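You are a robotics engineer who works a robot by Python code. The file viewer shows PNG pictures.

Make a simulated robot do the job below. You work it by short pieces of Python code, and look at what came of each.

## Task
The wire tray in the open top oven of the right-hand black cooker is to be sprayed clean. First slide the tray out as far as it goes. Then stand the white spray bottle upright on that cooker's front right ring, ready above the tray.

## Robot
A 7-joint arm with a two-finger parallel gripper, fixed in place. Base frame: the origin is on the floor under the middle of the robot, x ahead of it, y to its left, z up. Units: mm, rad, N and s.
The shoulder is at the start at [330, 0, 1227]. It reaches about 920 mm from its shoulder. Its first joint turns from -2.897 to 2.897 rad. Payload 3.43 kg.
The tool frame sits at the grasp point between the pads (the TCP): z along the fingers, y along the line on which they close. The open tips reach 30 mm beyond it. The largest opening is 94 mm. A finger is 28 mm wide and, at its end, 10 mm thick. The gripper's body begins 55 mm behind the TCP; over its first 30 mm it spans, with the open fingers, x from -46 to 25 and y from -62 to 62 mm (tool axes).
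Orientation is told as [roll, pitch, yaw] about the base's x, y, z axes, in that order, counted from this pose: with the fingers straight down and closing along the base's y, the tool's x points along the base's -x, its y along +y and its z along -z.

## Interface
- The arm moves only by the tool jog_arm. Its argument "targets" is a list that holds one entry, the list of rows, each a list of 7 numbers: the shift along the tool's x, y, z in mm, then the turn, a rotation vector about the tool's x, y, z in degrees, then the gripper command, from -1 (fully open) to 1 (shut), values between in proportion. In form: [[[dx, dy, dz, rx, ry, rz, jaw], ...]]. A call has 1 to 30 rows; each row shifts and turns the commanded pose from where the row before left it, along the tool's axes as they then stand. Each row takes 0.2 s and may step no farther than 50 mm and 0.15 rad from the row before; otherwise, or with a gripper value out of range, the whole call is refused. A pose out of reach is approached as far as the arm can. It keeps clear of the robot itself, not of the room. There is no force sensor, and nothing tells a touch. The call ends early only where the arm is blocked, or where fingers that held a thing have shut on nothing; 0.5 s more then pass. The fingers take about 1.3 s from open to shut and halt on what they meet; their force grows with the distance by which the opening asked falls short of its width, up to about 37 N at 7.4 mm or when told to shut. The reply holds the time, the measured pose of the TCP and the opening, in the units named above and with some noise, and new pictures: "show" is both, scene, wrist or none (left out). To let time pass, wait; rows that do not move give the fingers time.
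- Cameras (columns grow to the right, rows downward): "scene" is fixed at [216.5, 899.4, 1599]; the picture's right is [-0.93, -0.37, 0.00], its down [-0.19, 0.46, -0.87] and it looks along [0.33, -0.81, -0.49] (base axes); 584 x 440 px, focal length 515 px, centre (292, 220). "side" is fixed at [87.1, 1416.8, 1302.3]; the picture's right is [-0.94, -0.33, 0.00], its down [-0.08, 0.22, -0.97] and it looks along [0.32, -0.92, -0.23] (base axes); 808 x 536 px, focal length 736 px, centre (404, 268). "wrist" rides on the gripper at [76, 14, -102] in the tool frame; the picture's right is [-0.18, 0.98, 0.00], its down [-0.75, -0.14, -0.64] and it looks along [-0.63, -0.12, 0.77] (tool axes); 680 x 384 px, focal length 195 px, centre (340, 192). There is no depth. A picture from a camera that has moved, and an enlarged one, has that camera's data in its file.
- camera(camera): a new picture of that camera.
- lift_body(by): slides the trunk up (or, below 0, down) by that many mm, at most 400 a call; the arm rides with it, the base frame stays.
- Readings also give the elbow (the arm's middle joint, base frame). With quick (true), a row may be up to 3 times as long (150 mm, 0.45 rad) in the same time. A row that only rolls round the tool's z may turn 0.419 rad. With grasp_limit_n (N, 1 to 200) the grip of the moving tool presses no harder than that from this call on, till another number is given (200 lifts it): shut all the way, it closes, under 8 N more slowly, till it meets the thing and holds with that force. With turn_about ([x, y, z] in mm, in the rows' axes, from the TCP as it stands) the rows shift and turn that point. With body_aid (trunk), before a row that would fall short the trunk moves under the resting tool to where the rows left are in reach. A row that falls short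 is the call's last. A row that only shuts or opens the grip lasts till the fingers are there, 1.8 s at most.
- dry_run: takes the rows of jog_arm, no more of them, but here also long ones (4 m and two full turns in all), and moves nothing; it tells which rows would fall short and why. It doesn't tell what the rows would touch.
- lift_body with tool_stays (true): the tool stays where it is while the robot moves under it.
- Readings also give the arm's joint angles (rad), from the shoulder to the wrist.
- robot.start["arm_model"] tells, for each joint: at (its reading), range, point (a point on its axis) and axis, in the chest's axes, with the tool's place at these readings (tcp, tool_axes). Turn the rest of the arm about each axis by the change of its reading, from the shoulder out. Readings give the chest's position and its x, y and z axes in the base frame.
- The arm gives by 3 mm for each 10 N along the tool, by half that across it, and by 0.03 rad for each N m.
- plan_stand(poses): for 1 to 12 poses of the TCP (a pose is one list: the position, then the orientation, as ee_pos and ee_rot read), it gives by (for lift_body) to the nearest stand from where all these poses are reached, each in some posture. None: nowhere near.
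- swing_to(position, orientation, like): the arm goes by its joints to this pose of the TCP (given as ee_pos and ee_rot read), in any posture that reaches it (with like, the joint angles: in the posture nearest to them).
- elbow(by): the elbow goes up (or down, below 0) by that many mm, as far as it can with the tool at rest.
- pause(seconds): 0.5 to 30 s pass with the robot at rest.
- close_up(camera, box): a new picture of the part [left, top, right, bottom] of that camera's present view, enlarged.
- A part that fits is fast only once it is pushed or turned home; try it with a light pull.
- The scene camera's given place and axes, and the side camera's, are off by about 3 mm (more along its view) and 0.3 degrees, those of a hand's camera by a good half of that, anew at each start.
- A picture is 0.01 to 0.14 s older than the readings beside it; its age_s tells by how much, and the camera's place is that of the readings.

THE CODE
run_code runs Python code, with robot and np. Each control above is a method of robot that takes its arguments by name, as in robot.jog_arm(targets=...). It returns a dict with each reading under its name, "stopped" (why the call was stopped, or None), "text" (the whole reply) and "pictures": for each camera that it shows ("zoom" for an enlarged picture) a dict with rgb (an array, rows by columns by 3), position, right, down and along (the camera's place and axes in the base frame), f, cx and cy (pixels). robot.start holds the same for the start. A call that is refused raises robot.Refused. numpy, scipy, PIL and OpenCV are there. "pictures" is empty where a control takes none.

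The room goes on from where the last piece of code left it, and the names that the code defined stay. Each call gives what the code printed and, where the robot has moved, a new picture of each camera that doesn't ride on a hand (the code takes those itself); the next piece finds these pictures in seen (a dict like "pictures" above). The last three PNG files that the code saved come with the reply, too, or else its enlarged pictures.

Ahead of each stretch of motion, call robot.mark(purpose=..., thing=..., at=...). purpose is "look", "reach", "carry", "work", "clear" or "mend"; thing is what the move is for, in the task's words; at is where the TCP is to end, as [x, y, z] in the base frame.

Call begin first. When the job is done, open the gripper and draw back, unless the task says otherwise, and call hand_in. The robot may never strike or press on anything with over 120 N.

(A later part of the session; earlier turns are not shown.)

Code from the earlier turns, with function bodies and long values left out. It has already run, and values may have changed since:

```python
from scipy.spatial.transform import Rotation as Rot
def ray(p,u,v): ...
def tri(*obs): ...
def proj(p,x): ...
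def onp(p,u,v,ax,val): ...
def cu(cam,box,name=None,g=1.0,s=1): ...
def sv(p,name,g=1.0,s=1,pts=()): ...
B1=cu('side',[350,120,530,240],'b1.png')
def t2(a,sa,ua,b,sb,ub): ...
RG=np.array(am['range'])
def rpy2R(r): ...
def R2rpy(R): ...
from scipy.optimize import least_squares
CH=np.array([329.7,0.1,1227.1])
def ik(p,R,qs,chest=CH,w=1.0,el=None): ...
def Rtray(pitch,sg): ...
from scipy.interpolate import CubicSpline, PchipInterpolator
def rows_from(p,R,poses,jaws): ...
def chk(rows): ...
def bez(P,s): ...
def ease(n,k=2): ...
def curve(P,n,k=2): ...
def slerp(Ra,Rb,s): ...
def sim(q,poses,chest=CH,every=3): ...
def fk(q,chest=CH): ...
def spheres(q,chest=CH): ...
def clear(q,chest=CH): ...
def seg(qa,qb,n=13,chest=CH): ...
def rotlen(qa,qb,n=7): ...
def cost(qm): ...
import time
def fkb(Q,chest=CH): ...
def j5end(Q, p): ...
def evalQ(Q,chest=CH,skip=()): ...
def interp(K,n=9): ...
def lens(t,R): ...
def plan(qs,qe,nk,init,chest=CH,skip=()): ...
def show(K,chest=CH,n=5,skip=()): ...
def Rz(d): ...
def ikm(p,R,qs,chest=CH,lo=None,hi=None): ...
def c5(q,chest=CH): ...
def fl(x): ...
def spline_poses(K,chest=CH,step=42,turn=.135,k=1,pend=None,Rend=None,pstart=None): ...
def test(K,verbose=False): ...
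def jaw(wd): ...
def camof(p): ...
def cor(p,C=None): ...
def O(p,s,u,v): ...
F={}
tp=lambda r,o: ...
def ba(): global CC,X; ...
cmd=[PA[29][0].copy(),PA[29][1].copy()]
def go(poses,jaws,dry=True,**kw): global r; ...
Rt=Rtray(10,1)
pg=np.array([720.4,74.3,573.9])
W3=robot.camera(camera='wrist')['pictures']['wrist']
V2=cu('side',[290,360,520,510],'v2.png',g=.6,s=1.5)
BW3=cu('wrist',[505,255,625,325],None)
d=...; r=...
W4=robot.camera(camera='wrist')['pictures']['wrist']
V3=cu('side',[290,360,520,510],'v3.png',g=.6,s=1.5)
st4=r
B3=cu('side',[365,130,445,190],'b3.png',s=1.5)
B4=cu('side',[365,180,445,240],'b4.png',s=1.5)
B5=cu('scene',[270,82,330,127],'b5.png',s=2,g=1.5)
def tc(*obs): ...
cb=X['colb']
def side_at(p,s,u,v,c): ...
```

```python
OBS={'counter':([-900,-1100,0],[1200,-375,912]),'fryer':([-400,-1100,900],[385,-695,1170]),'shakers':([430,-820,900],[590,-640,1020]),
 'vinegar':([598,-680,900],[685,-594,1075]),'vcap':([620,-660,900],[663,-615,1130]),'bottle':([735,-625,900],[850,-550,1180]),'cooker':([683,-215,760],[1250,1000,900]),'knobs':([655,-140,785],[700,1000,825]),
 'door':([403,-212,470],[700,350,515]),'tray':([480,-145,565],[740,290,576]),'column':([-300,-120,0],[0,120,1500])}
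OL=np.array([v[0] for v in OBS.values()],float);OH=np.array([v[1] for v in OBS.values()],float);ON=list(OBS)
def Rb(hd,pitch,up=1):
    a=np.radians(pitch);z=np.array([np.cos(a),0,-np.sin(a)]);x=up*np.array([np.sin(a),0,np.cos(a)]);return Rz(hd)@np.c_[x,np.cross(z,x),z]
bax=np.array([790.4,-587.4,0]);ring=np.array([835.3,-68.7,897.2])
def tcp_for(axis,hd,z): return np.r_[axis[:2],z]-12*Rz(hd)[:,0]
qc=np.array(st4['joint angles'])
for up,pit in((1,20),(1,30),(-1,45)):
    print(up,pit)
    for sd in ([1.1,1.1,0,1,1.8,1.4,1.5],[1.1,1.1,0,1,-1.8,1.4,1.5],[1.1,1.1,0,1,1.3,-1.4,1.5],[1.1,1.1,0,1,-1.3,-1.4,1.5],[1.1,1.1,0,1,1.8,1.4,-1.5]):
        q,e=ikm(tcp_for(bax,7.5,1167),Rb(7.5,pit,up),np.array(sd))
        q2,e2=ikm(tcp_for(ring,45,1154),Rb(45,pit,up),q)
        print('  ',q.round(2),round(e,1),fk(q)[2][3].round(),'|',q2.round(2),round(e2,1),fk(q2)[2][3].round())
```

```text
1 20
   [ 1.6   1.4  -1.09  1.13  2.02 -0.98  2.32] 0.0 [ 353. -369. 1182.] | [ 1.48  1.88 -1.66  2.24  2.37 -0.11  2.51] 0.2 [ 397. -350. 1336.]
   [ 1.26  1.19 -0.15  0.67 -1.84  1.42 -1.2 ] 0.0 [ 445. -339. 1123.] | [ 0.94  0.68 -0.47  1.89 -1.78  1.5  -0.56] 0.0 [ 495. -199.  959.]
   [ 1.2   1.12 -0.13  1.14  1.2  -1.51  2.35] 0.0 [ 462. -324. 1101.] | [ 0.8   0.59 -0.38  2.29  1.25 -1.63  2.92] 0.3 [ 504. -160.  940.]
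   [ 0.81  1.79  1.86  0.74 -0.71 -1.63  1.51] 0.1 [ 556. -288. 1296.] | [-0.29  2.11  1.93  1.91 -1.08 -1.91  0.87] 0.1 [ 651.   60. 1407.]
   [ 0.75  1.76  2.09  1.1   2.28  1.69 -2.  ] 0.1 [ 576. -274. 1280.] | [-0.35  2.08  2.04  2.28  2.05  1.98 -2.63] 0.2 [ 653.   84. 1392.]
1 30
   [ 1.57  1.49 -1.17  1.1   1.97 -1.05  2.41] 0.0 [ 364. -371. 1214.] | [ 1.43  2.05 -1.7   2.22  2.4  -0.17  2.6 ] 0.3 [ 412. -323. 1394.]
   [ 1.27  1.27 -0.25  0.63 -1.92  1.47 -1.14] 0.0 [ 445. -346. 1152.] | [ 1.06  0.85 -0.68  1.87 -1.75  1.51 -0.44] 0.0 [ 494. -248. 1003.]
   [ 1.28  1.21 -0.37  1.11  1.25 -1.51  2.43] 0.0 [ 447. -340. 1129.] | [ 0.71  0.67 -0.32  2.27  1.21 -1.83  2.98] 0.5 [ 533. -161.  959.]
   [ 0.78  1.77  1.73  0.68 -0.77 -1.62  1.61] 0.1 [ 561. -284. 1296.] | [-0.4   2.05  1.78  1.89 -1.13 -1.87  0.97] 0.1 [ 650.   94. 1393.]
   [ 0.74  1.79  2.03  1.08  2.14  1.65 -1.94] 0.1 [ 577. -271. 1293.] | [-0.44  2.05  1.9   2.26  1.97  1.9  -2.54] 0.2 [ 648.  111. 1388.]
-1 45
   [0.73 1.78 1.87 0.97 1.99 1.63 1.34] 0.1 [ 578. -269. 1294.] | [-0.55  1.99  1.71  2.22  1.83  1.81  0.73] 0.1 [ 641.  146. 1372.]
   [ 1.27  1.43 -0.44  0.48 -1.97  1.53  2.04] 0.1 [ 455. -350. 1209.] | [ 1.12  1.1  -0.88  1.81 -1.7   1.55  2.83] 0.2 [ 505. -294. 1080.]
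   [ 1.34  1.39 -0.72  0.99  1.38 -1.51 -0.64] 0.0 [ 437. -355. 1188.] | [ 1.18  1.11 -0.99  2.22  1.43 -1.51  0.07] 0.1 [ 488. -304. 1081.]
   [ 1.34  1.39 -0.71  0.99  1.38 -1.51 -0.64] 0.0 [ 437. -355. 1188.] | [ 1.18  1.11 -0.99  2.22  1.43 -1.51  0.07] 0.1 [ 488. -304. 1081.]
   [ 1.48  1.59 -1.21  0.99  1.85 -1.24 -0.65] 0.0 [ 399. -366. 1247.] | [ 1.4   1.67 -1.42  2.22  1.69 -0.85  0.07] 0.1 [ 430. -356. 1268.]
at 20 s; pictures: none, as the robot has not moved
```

```python
Rg=Rb(7.5,20);pgb=tcp_for(bax,7.5,1167);Rp=Rb(45,20);ppl=tcp_for(ring,45,1154)
pre=pgb-85*Rg[:,2]+[0,0,12]
pb0=np.array([425,74.3,580.]);qb0,e=ik(pb0,Rt,qc)
cands=[]
for sd in ([1.26,1.19,-0.15,0.67,-1.84,1.42,-1.2],[1.2,1.12,-0.13,1.14,1.2,-1.51,2.35],[1.6,1.4,-1.09,1.13,2.02,-0.98,2.32],[1.6,1.4,-1.0,.8,-1.1,1.1,-1.0]):
    qe,e=ik(pre,Rg,np.array(sd))
    init=np.array([qb0+(qe-qb0)*(i+1)/4 for i in range(3)]);init[:,3]=[1.9,2.2,1.9]
    f,K=plan(qb0,qe,3,init);t_,R_,_,c=evalQ(interp(K));print(round(f),np.round(lens(t_,R_),2));cands.append((f,K));show(K,n=2)
    PB,QB=spline_poses(K,pstart=pb0,turn=.14,step=46,k=2)
    print(len(PB),robot.dry_run(targets=[rows_from(cmd[0],cmd[1],([(pb0,Rt)]+PB+[(pgb,Rg),(pgb+[0,0,50],Rg),(ppl,Rp)])[:30],-.5)])['text'])
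```

```text
2538 [1185.19    5.16]
[[-0.38 -0.68 -0.44  1.38  0.9   1.06  0.81]
 [ 1.23 -0.5   0.14  2.18 -1.36  1.88 -0.55]
 [ 1.16  0.05  0.19  2.25 -1.55  1.84 -0.45]
 [ 1.11  0.59  0.22  2.06 -1.78  1.89 -0.41]
 [ 1.38  1.2  -0.14  0.79 -1.82  1.56 -1.13]]
[1186.19    5.19] {'counter': 61.0, 'fryer': 76.0, 'shakers': 124.0, 'vinegar': 102.0, 'vcap': 48.0, 'bottle': 8.0, 'cooker': 86.0, 'knobs': 58.0, 'door': -6.0, 'tray': -17.0, 'column': 62.0}
[425.  74. 580.] [ 0.98  0.   -0.17] el [133. -62. 917.] wr [223.  74. 616.]
[539. -56. 931.] [0.48 0.02 0.88] el [172.  77. 898.] wr [441. -59. 751.]
[510. -76. 966.] [0.85 0.52 0.1 ] el [275. 136. 884.] wr [ 336. -183.  946.]
[ 543. -140. 1006.] [ 0.87  0.5  -0.05] el [307.  41. 858.] wr [ 366. -242. 1017.]
[ 574. -192. 1068.] [ 0.9   0.41 -0.15] el [345. -54. 859.] wr [ 389. -276. 1100.]
[ 607. -254. 1116.] [ 0.92  0.33 -0.22] el [ 387. -141.  887.] wr [ 419. -322. 1162.]
[ 635. -303. 1188.] [ 0.94  0.24 -0.26] el [ 428. -216.  940.] wr [ 443. -353. 1240.]
[ 694. -456. 1218.] [ 0.94  0.25 -0.24] el [ 428. -296. 1024.] wr [ 502. -508. 1267.]
[ 699. -599. 1208.] [ 0.93  0.12 -0.34] el [ 403. -351. 1126.] wr [ 508. -625. 1278.]
46 every row is in reach
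2841 [1706.02    2.9 ]
[[-0.38 -0.68 -0.44  1.38  0.9   1.06  0.81]
 [-1.19 -1.03 -0.36  2.35  1.12  0.94  0.71]
 [-0.46  0.93  1.09  2.45  0.63 -1.72  2.11]
 [ 0.82  1.    0.43  1.67  0.97 -1.81  2.38]
 [ 1.3   1.14 -0.09  1.25  1.26 -1.66  2.41]]
[1709.46    2.92] {'counter': 68.0, 'fryer': 129.0, 'shakers': 162.0, 'vinegar': 102.0, 'vcap': 48.0, 'bottle': 13.0, 'cooker': 56.0, 'knobs': 90.0, 'door': -6.0, 'tray': 27.0, 'column': 58.0}
[425.  74. 580.] [ 0.98  0.   -0.17] el [133. -62. 917.] wr [223.  74. 616.]
[419. 108. 695.] [ 0.96  0.25 -0.1 ] el [ 138. -172.  958.] wr [221.  56. 715.]
[415. 128. 837.] [ 0.87  0.5  -0.02] el [ 207. -274. 1007.] wr [238.  25. 841.]
[ 754.  233. 1122.] [0.6  0.64 0.47] el [350.   3. 855.] wr [ 631.  102. 1025.]
[ 825. -125. 1250.] [0.94 0.26 0.23] el [ 619.  108. 1018.] wr [ 633. -179. 1204.]
[ 844. -298. 1274.] [0.97 0.24 0.09] el [ 640.  -82. 1039.] wr [ 646. -347. 1256.]
[ 757. -494. 1237.] [ 0.98  0.13 -0.17] el [ 544. -253. 1057.] wr [ 557. -521. 1272.]
[ 743. -541. 1238.] [ 0.96  0.15 -0.25] el [ 491. -303. 1082.] wr [ 547. -572. 1288.]
[ 699. -599. 1208.] [ 0.93  0.12 -0.34] el [ 426. -339. 1105.] wr [ 508. -625. 1278.]
42 would fall short: row 19, 20, 21, 23, 25, 28 (row 19: joint 4, 7 at its end (1 is at the shoulder); short by 43.0 mm and 0.105 rad; another posture of the arm reaches the last pose; with body_aid the robot looks for a place from which the rows are in reach)
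2572 [1615.42    2.9 ]
[[-0.38 -0.68 -0.44  1.38  0.9   1.06  0.81]
 [-0.66 -0.76 -0.45  1.57  0.89  1.07  0.93]
 [-0.28 -0.64 -0.49  2.45  0.34  0.19  1.39]
 [ 1.8   1.15 -0.94  2.07  1.71 -0.75  2.42]
 [ 1.76  1.43 -1.05  1.23  2.07 -1.08  2.35]]
[1617.54    2.91] {'counter': 55.0, 'fryer': 129.0, 'shakers': 162.0, 'vinegar': 102.0, 'vcap': 48.0, 'bottle': 9.0, 'cooker': 54.0, 'knobs': 61.0, 'door': -6.0, 'tray': 36.0, 'column': 62.0}
[425.  74. 580.] [ 0.98  0.   -0.17] el [133. -62. 917.] wr [223.  74. 616.]
[414.  93. 606.] [ 0.98  0.12 -0.14] el [132. -95. 926.] wr [213.  68. 634.]
[401. 108. 633.] [ 0.96  0.24 -0.11] el [ 137. -128.  935.] wr [203.  59. 655.]
[527. 222. 811.] [0.9  0.39 0.19] el [132. -82. 922.] wr [343. 141. 772.]
[ 603.  205. 1016.] [0.81 0.42 0.42] el [138. -38. 910.] wr [438. 120. 930.]
[ 867.  -23. 1197.] [0.74 0.3  0.6 ] el [435. -66. 876.] wr [ 715.  -84. 1074.]
[ 743. -372. 1299.] [ 0.97  0.26 -0.  ] el [ 278. -345. 1097.] wr [ 545. -425. 1300.]
[ 745. -498. 1240.] [ 0.96  0.18 -0.22] el [ 285. -361. 1145.] wr [ 548. -534. 1284.]
[ 699. -599. 1208.] [ 0.93  0.12 -0.34] el [ 294. -370. 1195.] wr [ 508. -625. 1278.]
39 would fall short: row 24, 25, 26, 27, 28, 29, 30 (row 24: joint 4, 7 at its end (1 is at the shoulder); short by 34.0 mm and 0.035 rad; another posture of the arm reaches the last pose; with body_aid the robot looks for a place from which the rows are in reach)
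2928 [1431.77    5.68]
[[-0.38 -0.68 -0.44  1.38  0.9   1.06  0.81]
 [-1.02 -0.91 -0.61  1.97  0.78  1.88 -0.2 ]
 [ 0.43 -0.26 -0.4   2.4   0.25  0.84 -0.21]
 [ 1.6   1.03 -0.74  1.52 -0.91  1.45 -0.57]
 [ 1.64  1.34 -0.99  0.81 -1.06  1.23 -1.16]]
[1433.71    5.69] {'counter': 54.0, 'fryer': 76.0, 'shakers': 136.0, 'vinegar': 102.0, 'vcap': 48.0, 'bottle': 7.0, 'cooker': 62.0, 'knobs': 94.0, 'door': -6.0, 'tray': 26.0, 'column': 59.0}
[425.  74. 580.] [ 0.98  0.   -0.17] el [133. -62. 917.] wr [223.  74. 616.]
[390.  77. 724.] [0.98 0.01 0.19] el [ 133. -142.  944.] wr [188.  75. 685.]
[344.  19. 844.] [ 0.92 -0.15  0.37] el [ 167. -222.  976.] wr [156.  50. 769.]
[547.  65. 992.] [ 0.56 -0.43  0.71] el [153. -34. 901.] wr [433. 154. 847.]
[ 606. -108. 1186.] [ 0.14 -0.29  0.95] el [278.  40. 860.] wr [578. -49. 992.]
[ 654. -158. 1280.] [-0.01  0.54  0.84] el [ 436. -133.  896.] wr [ 656. -269. 1108.]
[ 675. -336. 1282.] [ 0.7   0.71 -0.05] el [ 344. -333. 1062.] wr [ 531. -482. 1292.]
[ 719. -462. 1247.] [ 0.87  0.46 -0.16] el [ 339. -354. 1112.] wr [ 540. -556. 1281.]
[ 699. -599. 1208.] [ 0.93  0.12 -0.34] el [ 334. -367. 1164.] wr [ 508. -625. 1278.]
47 every row is in reach
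at 20 s; pictures: scene, side
```

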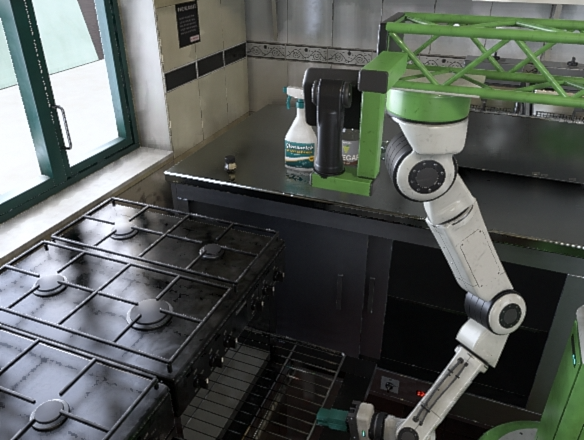

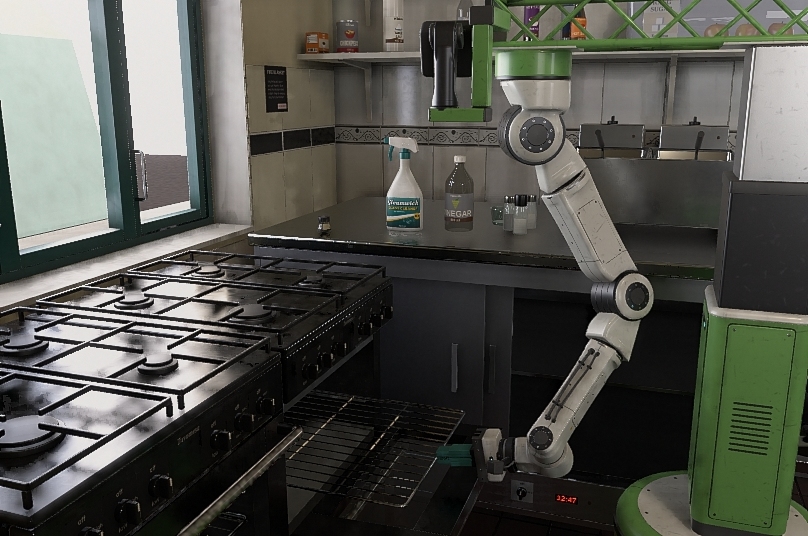

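```python
def toolclear(poses,op=35,wr=100):
    C=[];rad=[]
    for p,R in poses:
        for o,a in (([0,0,-205],wr),([0,0,-135],45),([0,0,-80],55),([85,14,-108],25),([0,op+5,20],17),([0,-op-5,20],17)):
            C.append(p+R@np.array(o,float));rad.append(a)
    C=np.array(C);d=np.maximum(OL[None]-C[:,None],C[:,None]-OH[None])
    return (np.linalg.norm(np.maximum(d,0),axis=2)+np.minimum(d.max(2),0)-np.array(rad)[:,None]).min(0)
def path_via(pts,n,k=2):
    pts=np.array(pts,float);d=np.r_[0,np.cumsum(np.linalg.norm(np.diff(pts,axis=0),axis=1))]
    cs=CubicSpline(d,pts,bc_type='natural');ss=np.linspace(0,d[-1],500);C=cs(ss);L=np.r_[0,np.cumsum(np.linalg.norm(np.diff(C,axis=0),axis=1))]
    return [cs(np.interp(e*L[-1],L,ss)) for e in ease(n,k)],L[-1]
back=[(np.array([440,74.3,576.]),Rt),(np.array([422,72,584.]),Rt)]
out=[]
for m1 in ([430,-40,760],[480,-60,780],[440,-130,740],[520,0,800]):
  for m2 in ([540,-265,970],[580,-255,980],[600,-250,1000]):
    ps,L=path_via([back[-1][0],m1,m2,[650,-430,1165],pre],26,1)
    poses=[(p,slerp(Rt,Rg,(e-.08)/.75)) for p,e in zip(ps,ease(26,1))]
    dw=min(np.linalg.norm(p-205*R[:,2]-CH) for p,R in poses)
    a=robot.dry_run(targets=[rows_from(cmd[0],cmd[1],back+poses+[(pgb,Rg),(ppl+[0,0,30],Rp)],-.5)])['text']
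    print(m1,m2,round(L),round(dw),toolclear(poses[2:]).round(),a[:30],a[a.find('('):][:70]);out.append(poses)
```

```text
[430, -40, 760] [540, -265, 970] 1000 334 [ 56.  79. 158. 103.  51.   8. 123. 140.  96.  53. 120.] would fall short: row 10, 11,  (row 10: joint 2, 6 at its end (1 is at the shoulder); short by 20.0 m
[430, -40, 760] [580, -255, 980] 1002 322 [ 70.  79. 158. 103.  51.   9.  89. 109.  95.  54. 117.] would fall short: row 10, 11,  (row 10: joint 2, 6 at its end (1 is at the shoulder); short by 20.0 m
[430, -40, 760] [600, -250, 1000] 1006 306 [ 87.  79. 158. 102.  51.   9.  81. 101.  95.  54. 116.] would fall short: row 10, 11,  (row 10: joint 2, 6 at its end (1 is at the shoulder); short by 21.0 m
[480, -60, 780] [540, -265, 970] 993 333 [ 56.  79. 158. 103.  51.   8. 123. 121.  92.  35. 146.] would fall short: row 10, 11,  (row 10: the arm would meet the robot's body; short by 10.0 mm and 0.0
[480, -60, 780] [580, -255, 980] 989 322 [ 70.  79. 158. 103.  51.   8.  89.  95.  92.  37. 141.] would fall short: row 10, 11,  (row 10: the arm would meet the robot's body; short by 9.0 mm and 0.01
[480, -60, 780] [600, -250, 1000] 992 308 [ 87.  79. 158. 102.  51.   9.  79.  88.  91.  37. 140.] would fall short: row 10, 11,  (row 10: the arm would meet the robot's body; short by 9.0 mm and 0.01
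[440, -130, 740] [540, -265, 970] 1008 336 [ 46.  79. 158. 102.  51.   8. 123. 141.  65.  32. 122.] would fall short: row 11, 12,  (row 11: the arm would meet the robot's body; short by 33.0 mm and 0.0
[440, -130, 740] [580, -255, 980] 1015 328 [ 59.  79. 158. 102.  51.   8.  89. 110.  65.  35. 118.] would fall short: row 11, 12,  (row 11: the arm would meet the robot's body; short by 39.0 mm and 0.0
[440, -130, 740] [600, -250, 1000] 1024 317 [ 71.  79. 157. 102.  50.   9.  80. 100.  64.  36. 117.] would fall short: row 11, 12,  (row 11: the arm would meet the robot's body; short by 39.0 mm and 0.0
[520, 0, 800] [540, -265, 970] 1033 314 [ 57.  79. 158. 103.  51.   8. 109.  89. 100.  39. 166.] would fall short: row 11, 12,  (row 11: the arm would meet the robot's body; short by 32.0 mm and 0.0
[520, 0, 800] [580, -255, 980] 1018 307 [ 72.  79. 158. 103.  51.   8.  84.  79. 100.  39. 163.] would fall short: row 12, 13,  (row 12: joint 2, 5 at its end (1 is at the shoulder); short by 21.0 m
[520, 0, 800] [600, -250, 1000] 1014 293 [ 91.  79. 158. 103.  51.   8.  73.  72. 100.  39. 161.] would fall short: row 12, 13,  (row 12: joint 2, 4, 5 at its end (1 is at the shoulder); short by 8.0
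at 20 s; pictures: scene, side
```

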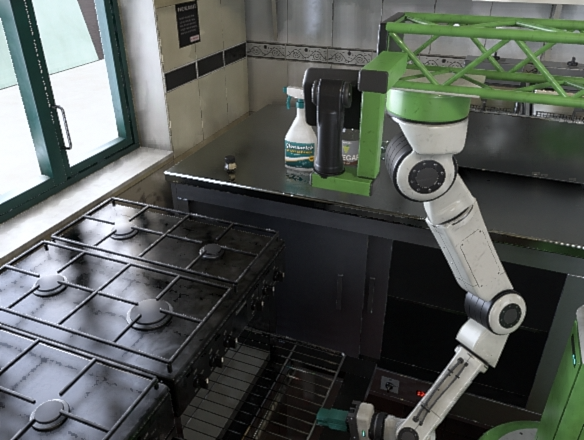

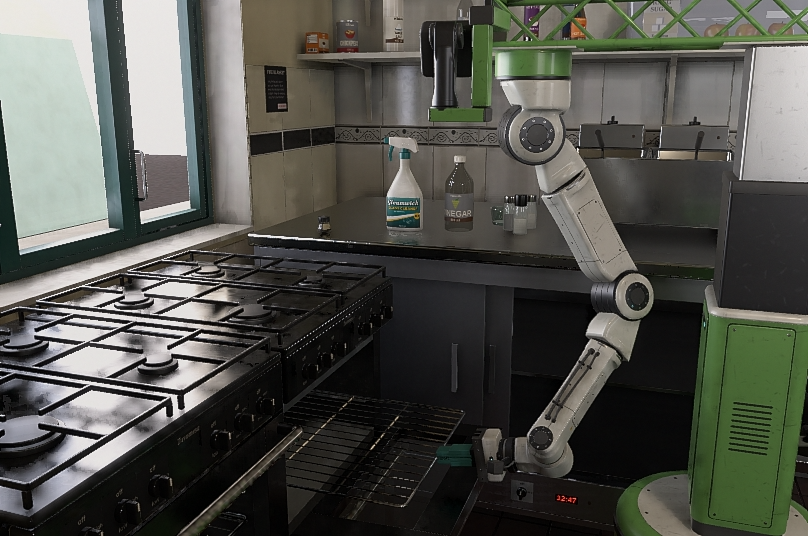

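```python
def topt(qs,Qi,pe,Re,wr=200,wj=60,marg=.25,cl=None,chest=CH,fix=None,nfev=60):
    N=len(Qi);cl=np.array(cl,float)
    def per(Q):
        t,R,p,c=evalQ(Q,chest)
        feat=np.c_[t,wr*R.reshape(-1,9)/np.sqrt(2),wj*Q]
        m=np.minimum(Q-RG[:,0],RG[:,1]-Q)
        pen=np.c_[2*np.maximum(0,cl-c),300*np.maximum(0,marg-m)]
        return feat,pen
    f0=per(qs[None])[0][0];fe=np.r_[pe,wr*Re.ravel()/np.sqrt(2)]
    def f(x):
        ft,pen=per(x.reshape(N,7));A=np.vstack([f0,ft])
        return np.r_[np.diff(A,axis=0).ravel(),1.0*np.diff(A,2,axis=0).ravel(),pen.ravel(),100*(ft[-1,:12]-fe)]
    def jac(x):
        Q=x.reshape(N,7);ft,pen=per(Q);nf=ft.shape[1];npn=pen.shape[1]
        A=np.zeros((N+1,nf,N*7));P=np.zeros((N,npn,N*7))
        for j in range(7):
            Q2=Q.copy();Q2[:,j]+=1e-5;f2,p2=per(Q2)
            for i in range(N): A[i+1,:,i*7+j]=(f2[i]-ft[i])/1e-5;P[i,:,i*7+j]=(p2[i]-pen[i])/1e-5
        return np.vstack([np.diff(A,axis=0).reshape(-1,N*7),1.0*np.diff(A,2,axis=0).reshape(-1,N*7),P.reshape(-1,N*7),100*A[-1,:12]])
    s=least_squares(f,Qi.ravel(),jac,max_nfev=nfev)
    return s.cost,np.vstack([qs,s.x.reshape(N,7)])
cl=[65,60,60,60,40,5,65,65,-5,28,80]
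t0=time.time();c2=[]
for Ki in (np.array([qb0,[.6,-.8,-.2,1.8,-.4,1.2,1.0],[1.2,-.5,.14,2.18,-1.36,1.5,0],[1.16,0.05,0.19,2.25,-1.55,1.6,-.45],[1.11,.59,.22,2.06,-1.78,1.7,-.6],cands[0][1][-1]]),
           np.array([qb0,[.0,-.8,-.2,1.8,.9,.5,1.2],[.6,-.5,.14,2.3,1,-.6,1.8],[.9,0.05,0.19,2.3,1.2,-1.2,2],[1.11,.59,.22,2.06,1.2,-1.5,2.2],cands[1][1][-1]])):
  for wr in (120,220):
    f,K=topt(qb0,interp(Ki,4)[1:],pre,Rg,wr=wr,cl=cl,marg=.2);t_,R_,_,c=evalQ(interp(K,3));print(round(f),np.round(lens(t_,R_),2),c.min(0).round(),time.time()-t0);c2.append(K)
    for q in K[::3]: t,R,p=fk(q);print('   ',q.round(2),t.round(),R[:,2].round(2),p[3].round())
    PB,QB=spline_poses(K,pstart=pb0,turn=.14,step=46,k=1)
    pp=[(pb0,Rt)]+PB
    if len(pp)>27: pp=pp[:25]+pp[-3::2]
    print(len(PB),robot.dry_run(targets=[rows_from(cmd[0],cmd[1],(pp+[(pgb,Rg),(pgb+[0,0,50],Rg),(ppl,Rp)]),-.5)])['text'])
```

```text
42255 [990.46   5.16] [ 54.  76. 125.  69.  44.   1.  63.  64.  -6.  -9.  63.] 0.45929837226867676
    [-0.38 -0.68 -0.44  1.38  0.9   1.06  0.81] [425.  74. 580.] [ 0.98  0.   -0.17] [133. -62. 917.]
    [ 0.01 -0.61 -0.16  1.25  0.01  1.45  0.58] [496.  -2. 714.] [0.86 0.05 0.5 ] [148.   8. 902.]
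    [ 0.55 -0.6   0.15  1.58 -0.8   1.37  0.57] [536. -81. 812.] [0.88 0.24 0.4 ] [173.  90. 901.]
    [ 0.92 -0.44  0.26  1.99 -1.4   1.4   0.55] [ 570. -162.  913.] [0.97 0.24 0.06] [246.  93. 876.]
    [ 1.04 -0.05  0.3   2.2  -1.84  1.54  0.45] [ 608. -259. 1011.] [ 0.97  0.06 -0.22] [329. -21. 855.]
    [ 1.    0.45  0.36  2.04 -2.17  1.77  0.06] [ 653. -377. 1103.] [ 0.92 -0.09 -0.37] [ 423. -170.  909.]
    [ 1.12  0.87  0.31  1.47 -2.21  1.79 -0.61] [ 685. -511. 1174.] [ 0.93 -0.   -0.38] [ 454. -281. 1016.]
38 every row is in reach
65925 [1012.86    4.97] [ 52.  76. 124.  80.  45.  -0.  62.  60.  -6.  -6.  63.] 3.9035720825195312
    [-0.38 -0.68 -0.44  1.38  0.9   1.06  0.81] [425.  74. 580.] [ 0.98  0.   -0.17] [133. -62. 917.]
    [-0.3  -0.64 -0.15  1.35  0.31  1.3   0.53] [510.  -3. 696.] [0.92 0.05 0.38] [146. -50. 907.]
    [ 0.3  -0.62  0.17  1.55 -0.62  1.26  0.67] [542. -80. 794.] [0.89 0.23 0.38] [150.  50. 904.]
    [ 0.63 -0.48  0.37  1.96 -1.25  1.28  0.79] [ 574. -150.  914.] [0.95 0.29 0.12] [207.  72. 883.]
    [ 0.79 -0.06  0.48  2.18 -1.71  1.52  0.77] [ 618. -233. 1028.] [ 0.98  0.18 -0.12] [326. -21. 855.]
    [ 0.84  0.48  0.53  1.97 -2.02  1.8   0.28] [ 666. -357. 1120.] [ 0.97  0.08 -0.23] [ 449. -163.  914.]
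    [ 1.06  0.89  0.4   1.42 -2.15  1.81 -0.52] [ 691. -503. 1184.] [ 0.95  0.08 -0.29] [ 468. -277. 1020.]
37 every row is in reach
34296 [987.9    2.46] [ 56. 129. 141.  64.  36.   2.  61.  65.  -7. -17.  63.] 7.247335433959961
    [-0.38 -0.68 -0.44  1.38  0.9   1.06  0.81] [425.  74. 580.] [ 0.98  0.   -0.17] [133. -62. 917.]
    [ 0.08 -0.61 -0.28  1.3   0.5   1.24  1.22] [495. -34. 647.] [ 0.91 -0.36  0.21] [147.  26. 903.]
    [ 0.5  -0.69 -0.17  1.76  0.29  0.84  1.53] [ 539. -141.  763.] [ 0.78 -0.56  0.28] [150. 105. 918.]
    [ 0.68 -0.64 -0.07  2.2   0.31  0.2   1.76] [ 570. -244.  879.] [ 0.76 -0.62  0.17] [181. 123. 908.]
    [ 0.83 -0.3  -0.03  2.41  0.41 -0.48  2.01] [ 622. -331.  991.] [ 0.81 -0.58  0.08] [280.  57. 862.]
    [ 1.03  0.23  0.02  2.29  0.7  -1.17  2.21] [ 660. -433. 1079.] [ 0.91 -0.4  -0.09] [ 391. -104.  875.]
    [ 1.16  0.77  0.06  1.82  1.   -1.61  2.38] [ 684. -534. 1160.] [ 0.95 -0.11 -0.28] [ 441. -262.  987.]
24 every row is in reach
43170 [1019.5     2.02] [ 51. 127. 137.  65.  35.   2.  55.  58.  -6. -17.  63.] 9.966448783874512
    [-0.38 -0.68 -0.44  1.38  0.9   1.06  0.81] [425.  74. 580.] [ 0.98  0.   -0.17] [133. -62. 917.]
    [-0.15 -0.64 -0.16  1.59  0.87  0.89  1.09] [546. -50. 643.] [ 0.94 -0.35 -0.01] [140. -23. 907.]
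    [ 0.47 -0.68 -0.05  2.05  0.78  0.11  1.3 ] [ 585. -167.  738.] [ 0.87 -0.48 -0.13] [147.  95. 916.]
    [ 0.69 -0.55  0.23  2.42  1.   -0.71  1.51] [ 581. -252.  877.] [ 0.94 -0.31 -0.17] [199.  97. 892.]
    [ 0.92 -0.02  0.25  2.43  1.06 -1.32  1.93] [ 623. -339. 1007.] [ 0.98 -0.16 -0.14] [338. -27. 856.]
    [ 1.07  0.43  0.17  2.15  1.08 -1.58  2.22] [ 655. -440. 1088.] [ 0.98 -0.07 -0.2 ] [ 413. -167.  905.]
    [ 1.2   0.84  0.06  1.71  1.15 -1.7   2.39] [ 681. -536. 1166.] [ 0.96  0.04 -0.29] [ 436. -283. 1009.]
24 every row is in reach
at 20 s; pictures: scene, side
```

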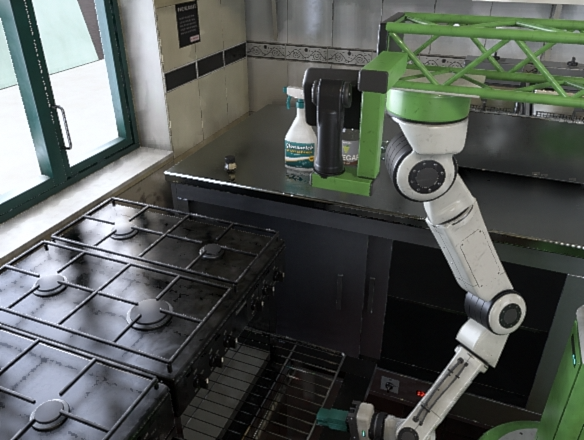

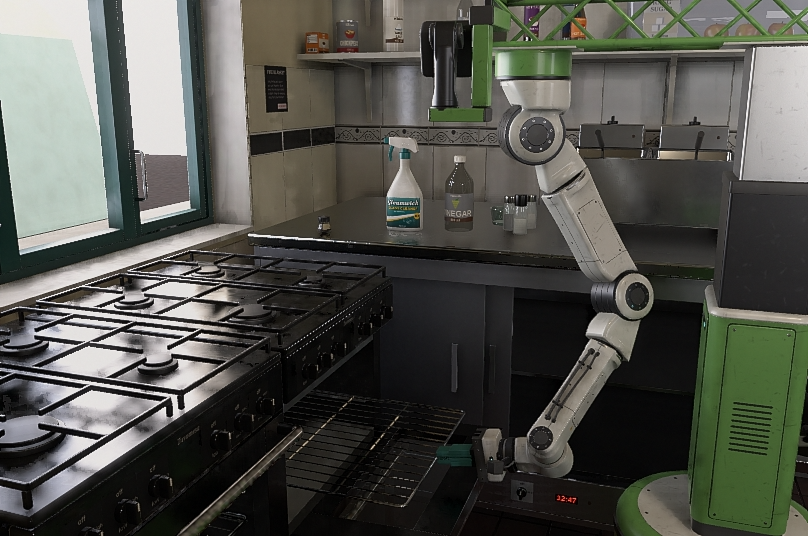

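```python
R1b=Rz(-5)@Rtray(3,1);pb1=np.array([430,45,645.]);qb1,e=ik(pb1,R1b,qb0+[.2,0,0,0,-.2,0,.1])
back=[(np.array([441,74.3,576.]),Rt),(np.array([426,73,585.]),Rt),(np.array([422,64,610.]),slerp(Rt,R1b,.4)),(pb1,R1b)]
pre=pgb-80*Rg[:,2]+[0,0,20]
cl=[70,60,60,70,55,5,70,70,30,45,80]
f,K=topt(qb1,c2[2][2:],pre,Rg,wr=130,cl=cl,marg=.2)
PB,QB=spline_poses(K,pstart=pb1,pend=pre,turn=.14,step=44,k=0)
PB=PB[:-1]+[(PB[-2][0]*.3+.7*pre,slerp(PB[-2][1],Rg,.7)),(pre,Rg)]
poses=back+PB;print(len(poses),dict(zip(ON,toolclear(poses[1:],30,60).round().tolist())),toolclear(poses[4:],30,110).round(),evalQ(QB)[3].min(0).round())
for p,R in poses[::2]: print(p.round(),R[:,2].round(2))
rows=rows_from(cmd[0],cmd[1],poses,jaw(60));chk(rows)
print(robot.dry_run(targets=[rows])['text'])
print(robot.dry_run(targets=[rows_from(cmd[0],cmd[1],poses+[(pgb,Rg),(pgb+[0,0,50],Rg),(ppl,Rp)],jaw(60))[:30]])['text'])
```

```text
29 {'counter': 66.0, 'fryer': 126.0, 'shakers': 158.0, 'vinegar': 83.0, 'vcap': 52.0, 'bottle': 7.0, 'cooker': 77.0, 'knobs': 78.0, 'door': 15.0, 'tray': -12.0, 'column': 159.0} [ 52.  76. 141.  83.  52.   7.  77.  78.  19. -12. 130.] [ 63. 136. 155.  78.  49.   7.  67.  70.  26. -19.  51.]
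[441.  74. 576.] [ 0.98  0.   -0.17]
[422.  64. 610.] [ 0.99 -0.03 -0.13]
[443.  29. 609.] [ 0.99 -0.14 -0.  ]
[475. -14. 638.] [ 0.94 -0.26  0.22]
[500. -66. 698.] [ 0.84 -0.38  0.38]
[ 522. -124.  757.] [ 0.78 -0.48  0.41]
[ 539. -181.  818.] [ 0.75 -0.55  0.36]
[ 557. -235.  881.] [ 0.75 -0.59  0.3 ]
[ 584. -284.  945.] [ 0.76 -0.61  0.23]
[ 618. -333. 1006.] [ 0.79 -0.59  0.15]
[ 646. -395. 1059.] [ 0.85 -0.52  0.05]
[ 667. -457. 1111.] [ 0.92 -0.38 -0.1 ]
[ 684. -515. 1160.] [ 0.95 -0.19 -0.24]
[ 698. -571. 1201.] [ 0.94  0.01 -0.34]
[ 704. -599. 1214.] [ 0.93  0.12 -0.34]
n 29 max step 42.7 max turn 0.136
every row is in reach
every row is in reach
at 20 s; pictures: scene, side
```

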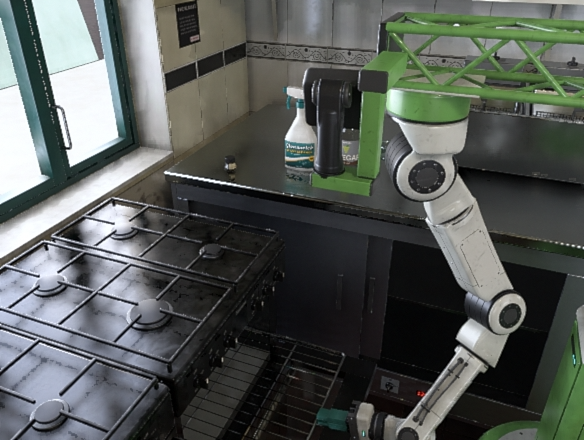

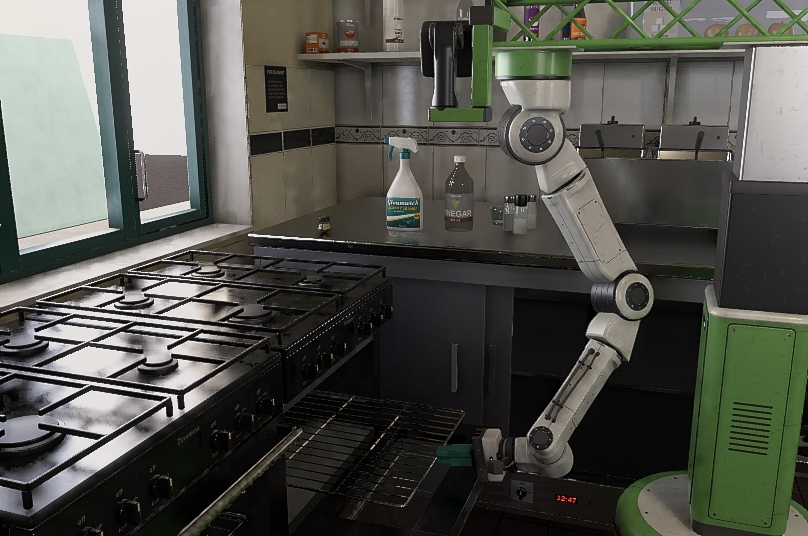

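```python
tK,RK,_=fkb(c2[2])
vias=[cmd[0],[428,68,592],[425,40,640],[470,-45,705],[530,-145,790],[565,-238,890],[618,-325,1000],[658,-430,1100],[685,-530,1180],pre]
Rv=[Rt,Rt,slerp(Rt,RK[3],.45),RK[3],RK[6],RK[9],RK[12],RK[15],RK[18],Rg]
from scipy.spatial.transform import RotationSpline
def pose_via(pts,Rv,E):
    pts=np.array(pts,float);d=np.r_[0,np.cumsum(np.linalg.norm(np.diff(pts,axis=0),axis=1))]
    cs=CubicSpline(d,pts,bc_type='natural');rs=RotationSpline(d,Rot.from_matrix(np.array(Rv)))
    return [(cs(e*d[-1]),rs(e*d[-1]).as_matrix()) for e in np.clip(E,0,1)]
poses=pose_via(vias,Rv,ease(27,2))
for i,(p,R) in enumerate(poses): print(i,p.round(),R[:,2].round(2),toolclear([(p,R)],30,60).round()[[0,4,5,6,7,8,9]])
rows=rows_from(cmd[0],cmd[1],poses,jaw(60));chk(rows)
print(robot.dry_run(targets=[rows])['text'])
print(robot.dry_run(targets=[rows_from(cmd[0],cmd[1],poses+[(pgb,Rg),(pgb+[0,0,50],Rg),(ppl,Rp)],jaw(60))[:30]])['text'])
PBfinal=poses
```

```text
0 [439.  72. 581.] [ 0.98  0.   -0.18] [386. 740. 720. 246. 240.  11.  18.]
1 [424.  64. 600.] [ 0.99 -0.02 -0.16] [383. 733. 712. 250. 240.  30.  25.]
2 [424.  43. 635.] [ 0.99 -0.15 -0.01] [375. 698. 679. 238. 223.  68.  27.]
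3 [435.  16. 664.] [ 0.96 -0.26  0.1 ] [357. 660. 642. 223. 204.  93.  43.]
4 [451. -13. 686.] [ 0.93 -0.32  0.17] [332. 622. 603. 206. 185. 104.  62.]
5 [469. -44. 704.] [ 0.91 -0.36  0.21] [305. 584. 565. 188. 164. 117.  81.]
6 [488. -73. 725.] [ 0.88 -0.41  0.25] [275. 547. 526. 162. 145. 125.  88.]
7 [ 505. -100.  748.] [ 0.84 -0.47  0.27] [246. 510. 488. 137. 120. 130. 101.]
8 [ 521. -127.  773.] [ 0.8  -0.53  0.28] [217. 475. 452. 116.  94. 145. 120.]
9 [ 534. -154.  799.] [ 0.77 -0.58  0.27] [188. 440. 417. 102.  77. 169. 137.]
10 [ 544. -181.  827.] [ 0.76 -0.61  0.25] [159. 407. 384.  92.  77. 201. 160.]
11 [ 553. -208.  855.] [ 0.76 -0.62  0.21] [130. 376. 353.  83.  85. 237. 190.]
12 [ 563. -233.  884.] [ 0.76 -0.63  0.17] [102. 347. 324.  75. 101. 273. 222.]
13 [ 575. -257.  914.] [ 0.77 -0.62  0.15] [ 82. 319. 295.  71. 119. 308. 254.]
14 [ 589. -279.  943.] [ 0.78 -0.61  0.13] [ 75. 293. 267.  73. 135. 342. 285.]
15 [ 604. -302.  973.] [ 0.79 -0.6   0.11] [ 69. 267. 238.  89. 158. 376. 318.]
16 [ 619. -326. 1001.] [ 0.81 -0.58  0.08] [ 70. 241. 208. 117. 187. 409. 354.]
17 [ 631. -352. 1028.] [ 0.84 -0.54  0.05] [ 76. 213. 178. 141. 221. 444. 393.]
18 [ 642. -380. 1055.] [ 0.86 -0.5   0.01] [ 92. 184. 146. 172. 260. 482. 436.]
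19 [ 652. -409. 1081.] [ 0.89 -0.45 -0.05] [118. 154. 115. 209. 301. 525. 482.]
20 [ 660. -438. 1107.] [ 0.92 -0.38 -0.11] [148. 124.  84. 249. 345. 571. 533.]
21 [ 668. -467. 1133.] [ 0.94 -0.31 -0.17] [180.  96.  55. 292. 391. 617. 586.]
22 [ 676. -498. 1158.] [ 0.95 -0.21 -0.23] [209.  75.  30. 333. 437. 659. 633.]
23 [ 685. -530. 1180.] [ 0.95 -0.11 -0.28] [235.  64.  15. 371. 477. 693. 670.]
24 [ 694. -564. 1198.] [ 0.95  0.   -0.32] [257.  52.   9. 408. 514. 726. 705.]
25 [ 701. -587. 1209.] [ 0.94  0.08 -0.34] [269.  53.  10. 434. 540. 748. 728.]
26 [ 704. -599. 1214.] [ 0.93  0.12 -0.34] [275.  57.  12. 446. 553. 759. 740.]
n 27 max step 41.2 max turn 0.197
every row is in reach
every row is in reach
at 20 s; pictures: scene, side
```

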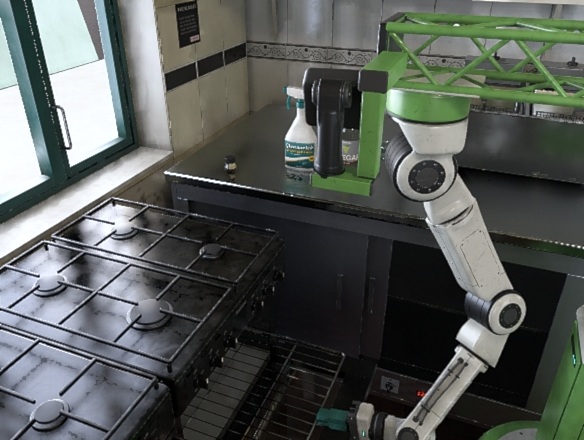

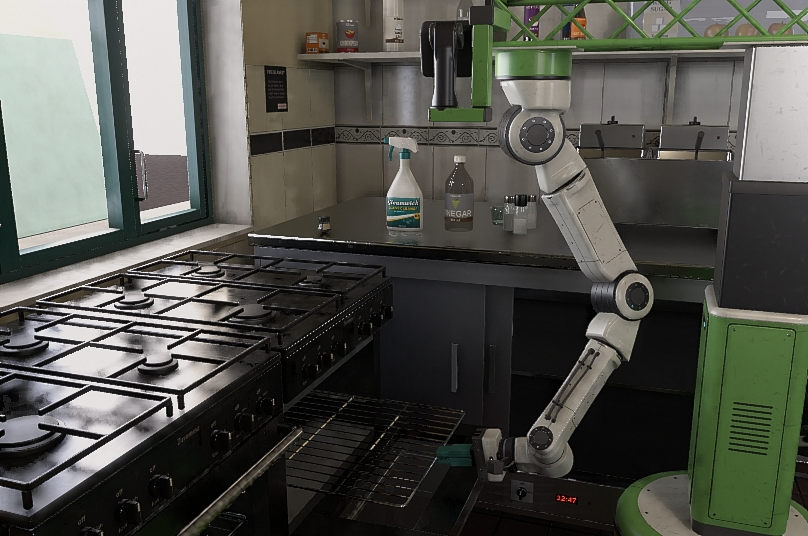

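```python
v=np.array([.35,.55,.6,.62,.7,.85]+[1]*21+[.7,.35]);E=np.cumsum(v)/v.sum()
poses=pose_via(vias,Rv,E);rows=rows_from(cmd[0],cmd[1],poses,jaw(60));chk(rows)
a=robot.dry_run(targets=[rows])['text'];print(a)
assert 'every row' in a and np.radians(np.linalg.norm(np.array(rows)[:,3:6],axis=1).max())<.15
robot.mark(purpose='clear',thing='wire tray',at=fl(cmd[0]))
go([(cmd[0],cmd[1])],jaw(60),dry=False,grasp_limit_n=200)
assert r['width']>50
robot.mark(purpose='reach',thing='white spray bottle',at=fl(pgb))
go(poses,jaw(60))
W5=robot.camera(camera='wrist')['pictures']['wrist'];sv(cor(W5),'w5.png',.8,2,[[790.4,-587.4,1179]]);st5=r
V4=cu('side',[290,360,520,510],'v4.png',g=.6,s=1.5)
```

```text
n 29 max step 39.0 max turn 0.147
every row is in reach
n 1 max step 0.0 max turn 0.0
clock: 20.8
ee_pos: [448.4, 75.3, 576.0]
ee_rot: [1.398, 0.0, -1.575]
width: 59.7
joint angles: [-0.403, -0.637, -0.412, 1.374, 0.934, 1.03, 0.794]
elbow: [145.3, -61.8, 906.5]
 stopped: None chest [329.5, 0.4, 1226.9]
pos err [-2.   1.   2.1] rot err deg [-0.   -0.1  -0.24]
n 29 max step 39.0 max turn 0.147
every row is in reach
clock: 28.3
ee_pos: [703.5, -598.1, 1214.3]
ee_rot: [0.003, 1.224, -3.007]
width: 59.7
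joint angles: [1.285, 1.148, -0.061, 1.244, 1.244, -1.667, 2.412]
elbow: [430.8, -337.9, 1112.6]
 stopped: None chest [330.5, 0.1, 1228.4]
pos err [-0.5  0.7 -0.1] rot err deg [-0.04 -0.14  0.05]
at 28 s; pictures: scene, side, w5.png, v4.png
```

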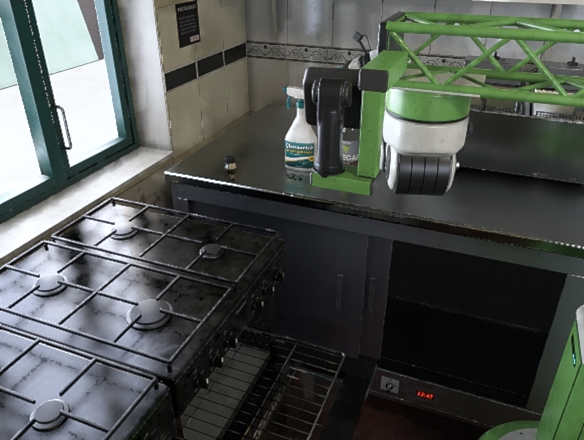

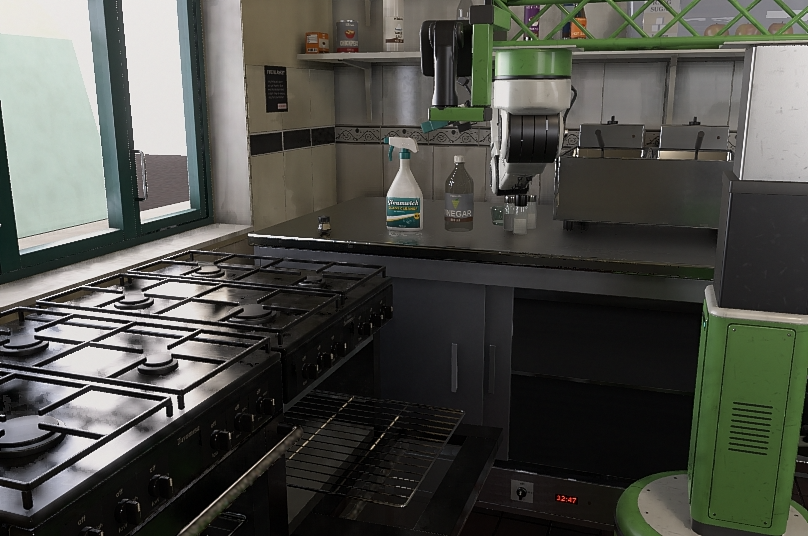

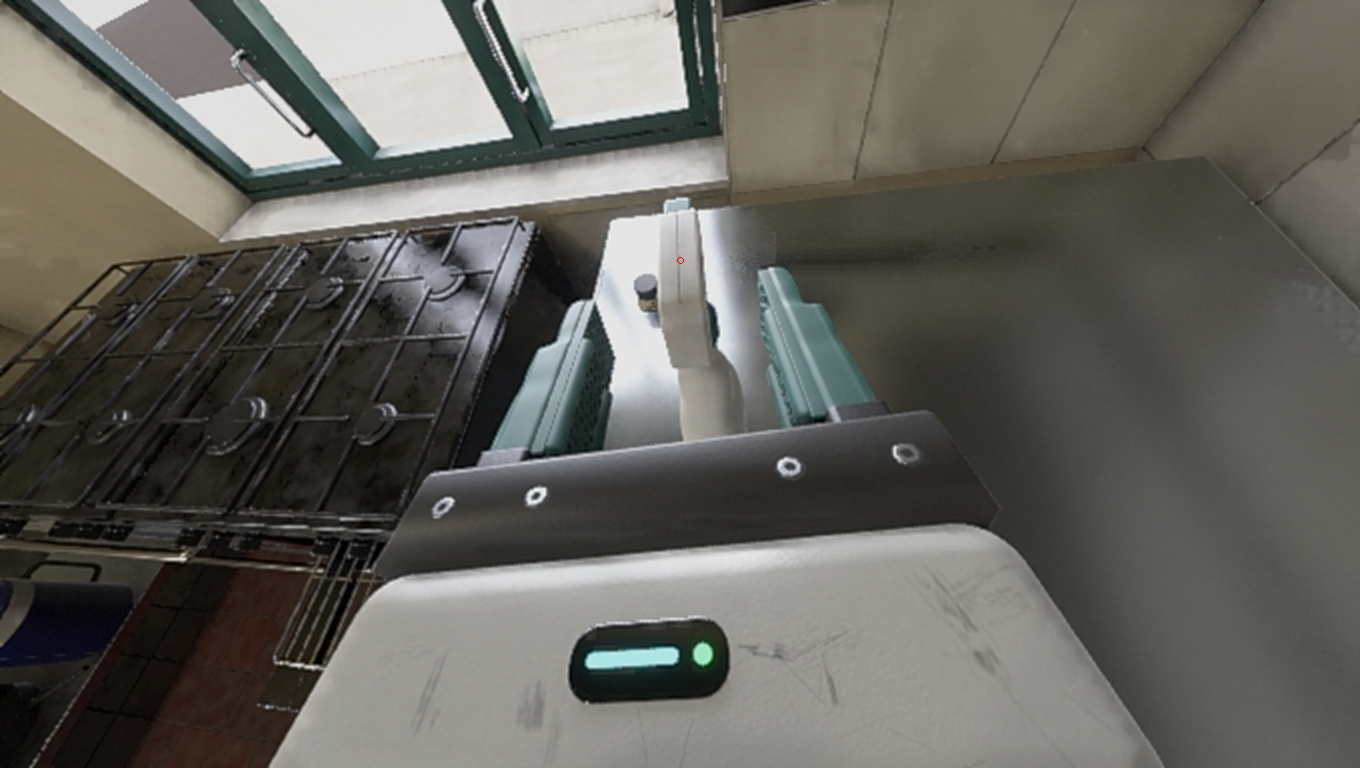

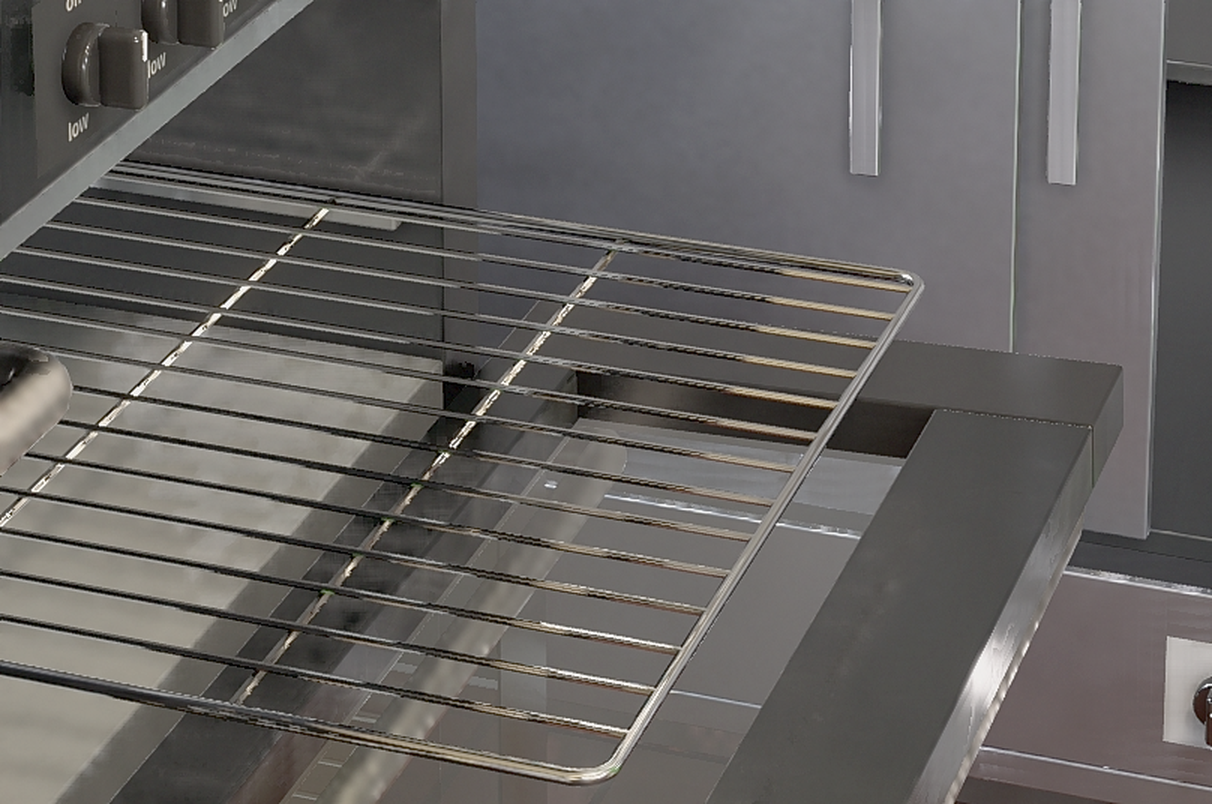

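```python
B6=cu('wrist',[290,90,400,230],'b6.png',s=2.5)
R6=cu('wrist',[130,180,244,244],'r6.png',s=2.5,g=.55)
print([ (n,(proj(cor(R6),X[n])*2.5).round()) for n in ('pb','pf','pl','pr','cap')])
```

```text
[('pb', array([823., 294.])), ('pf', array([680., 569.])), ('pl', array([625., 432.])), ('pr', array([872., 430.])), ('cap', array([801., 463.]))]
at 28 s; pictures: b6.png, r6.png
```

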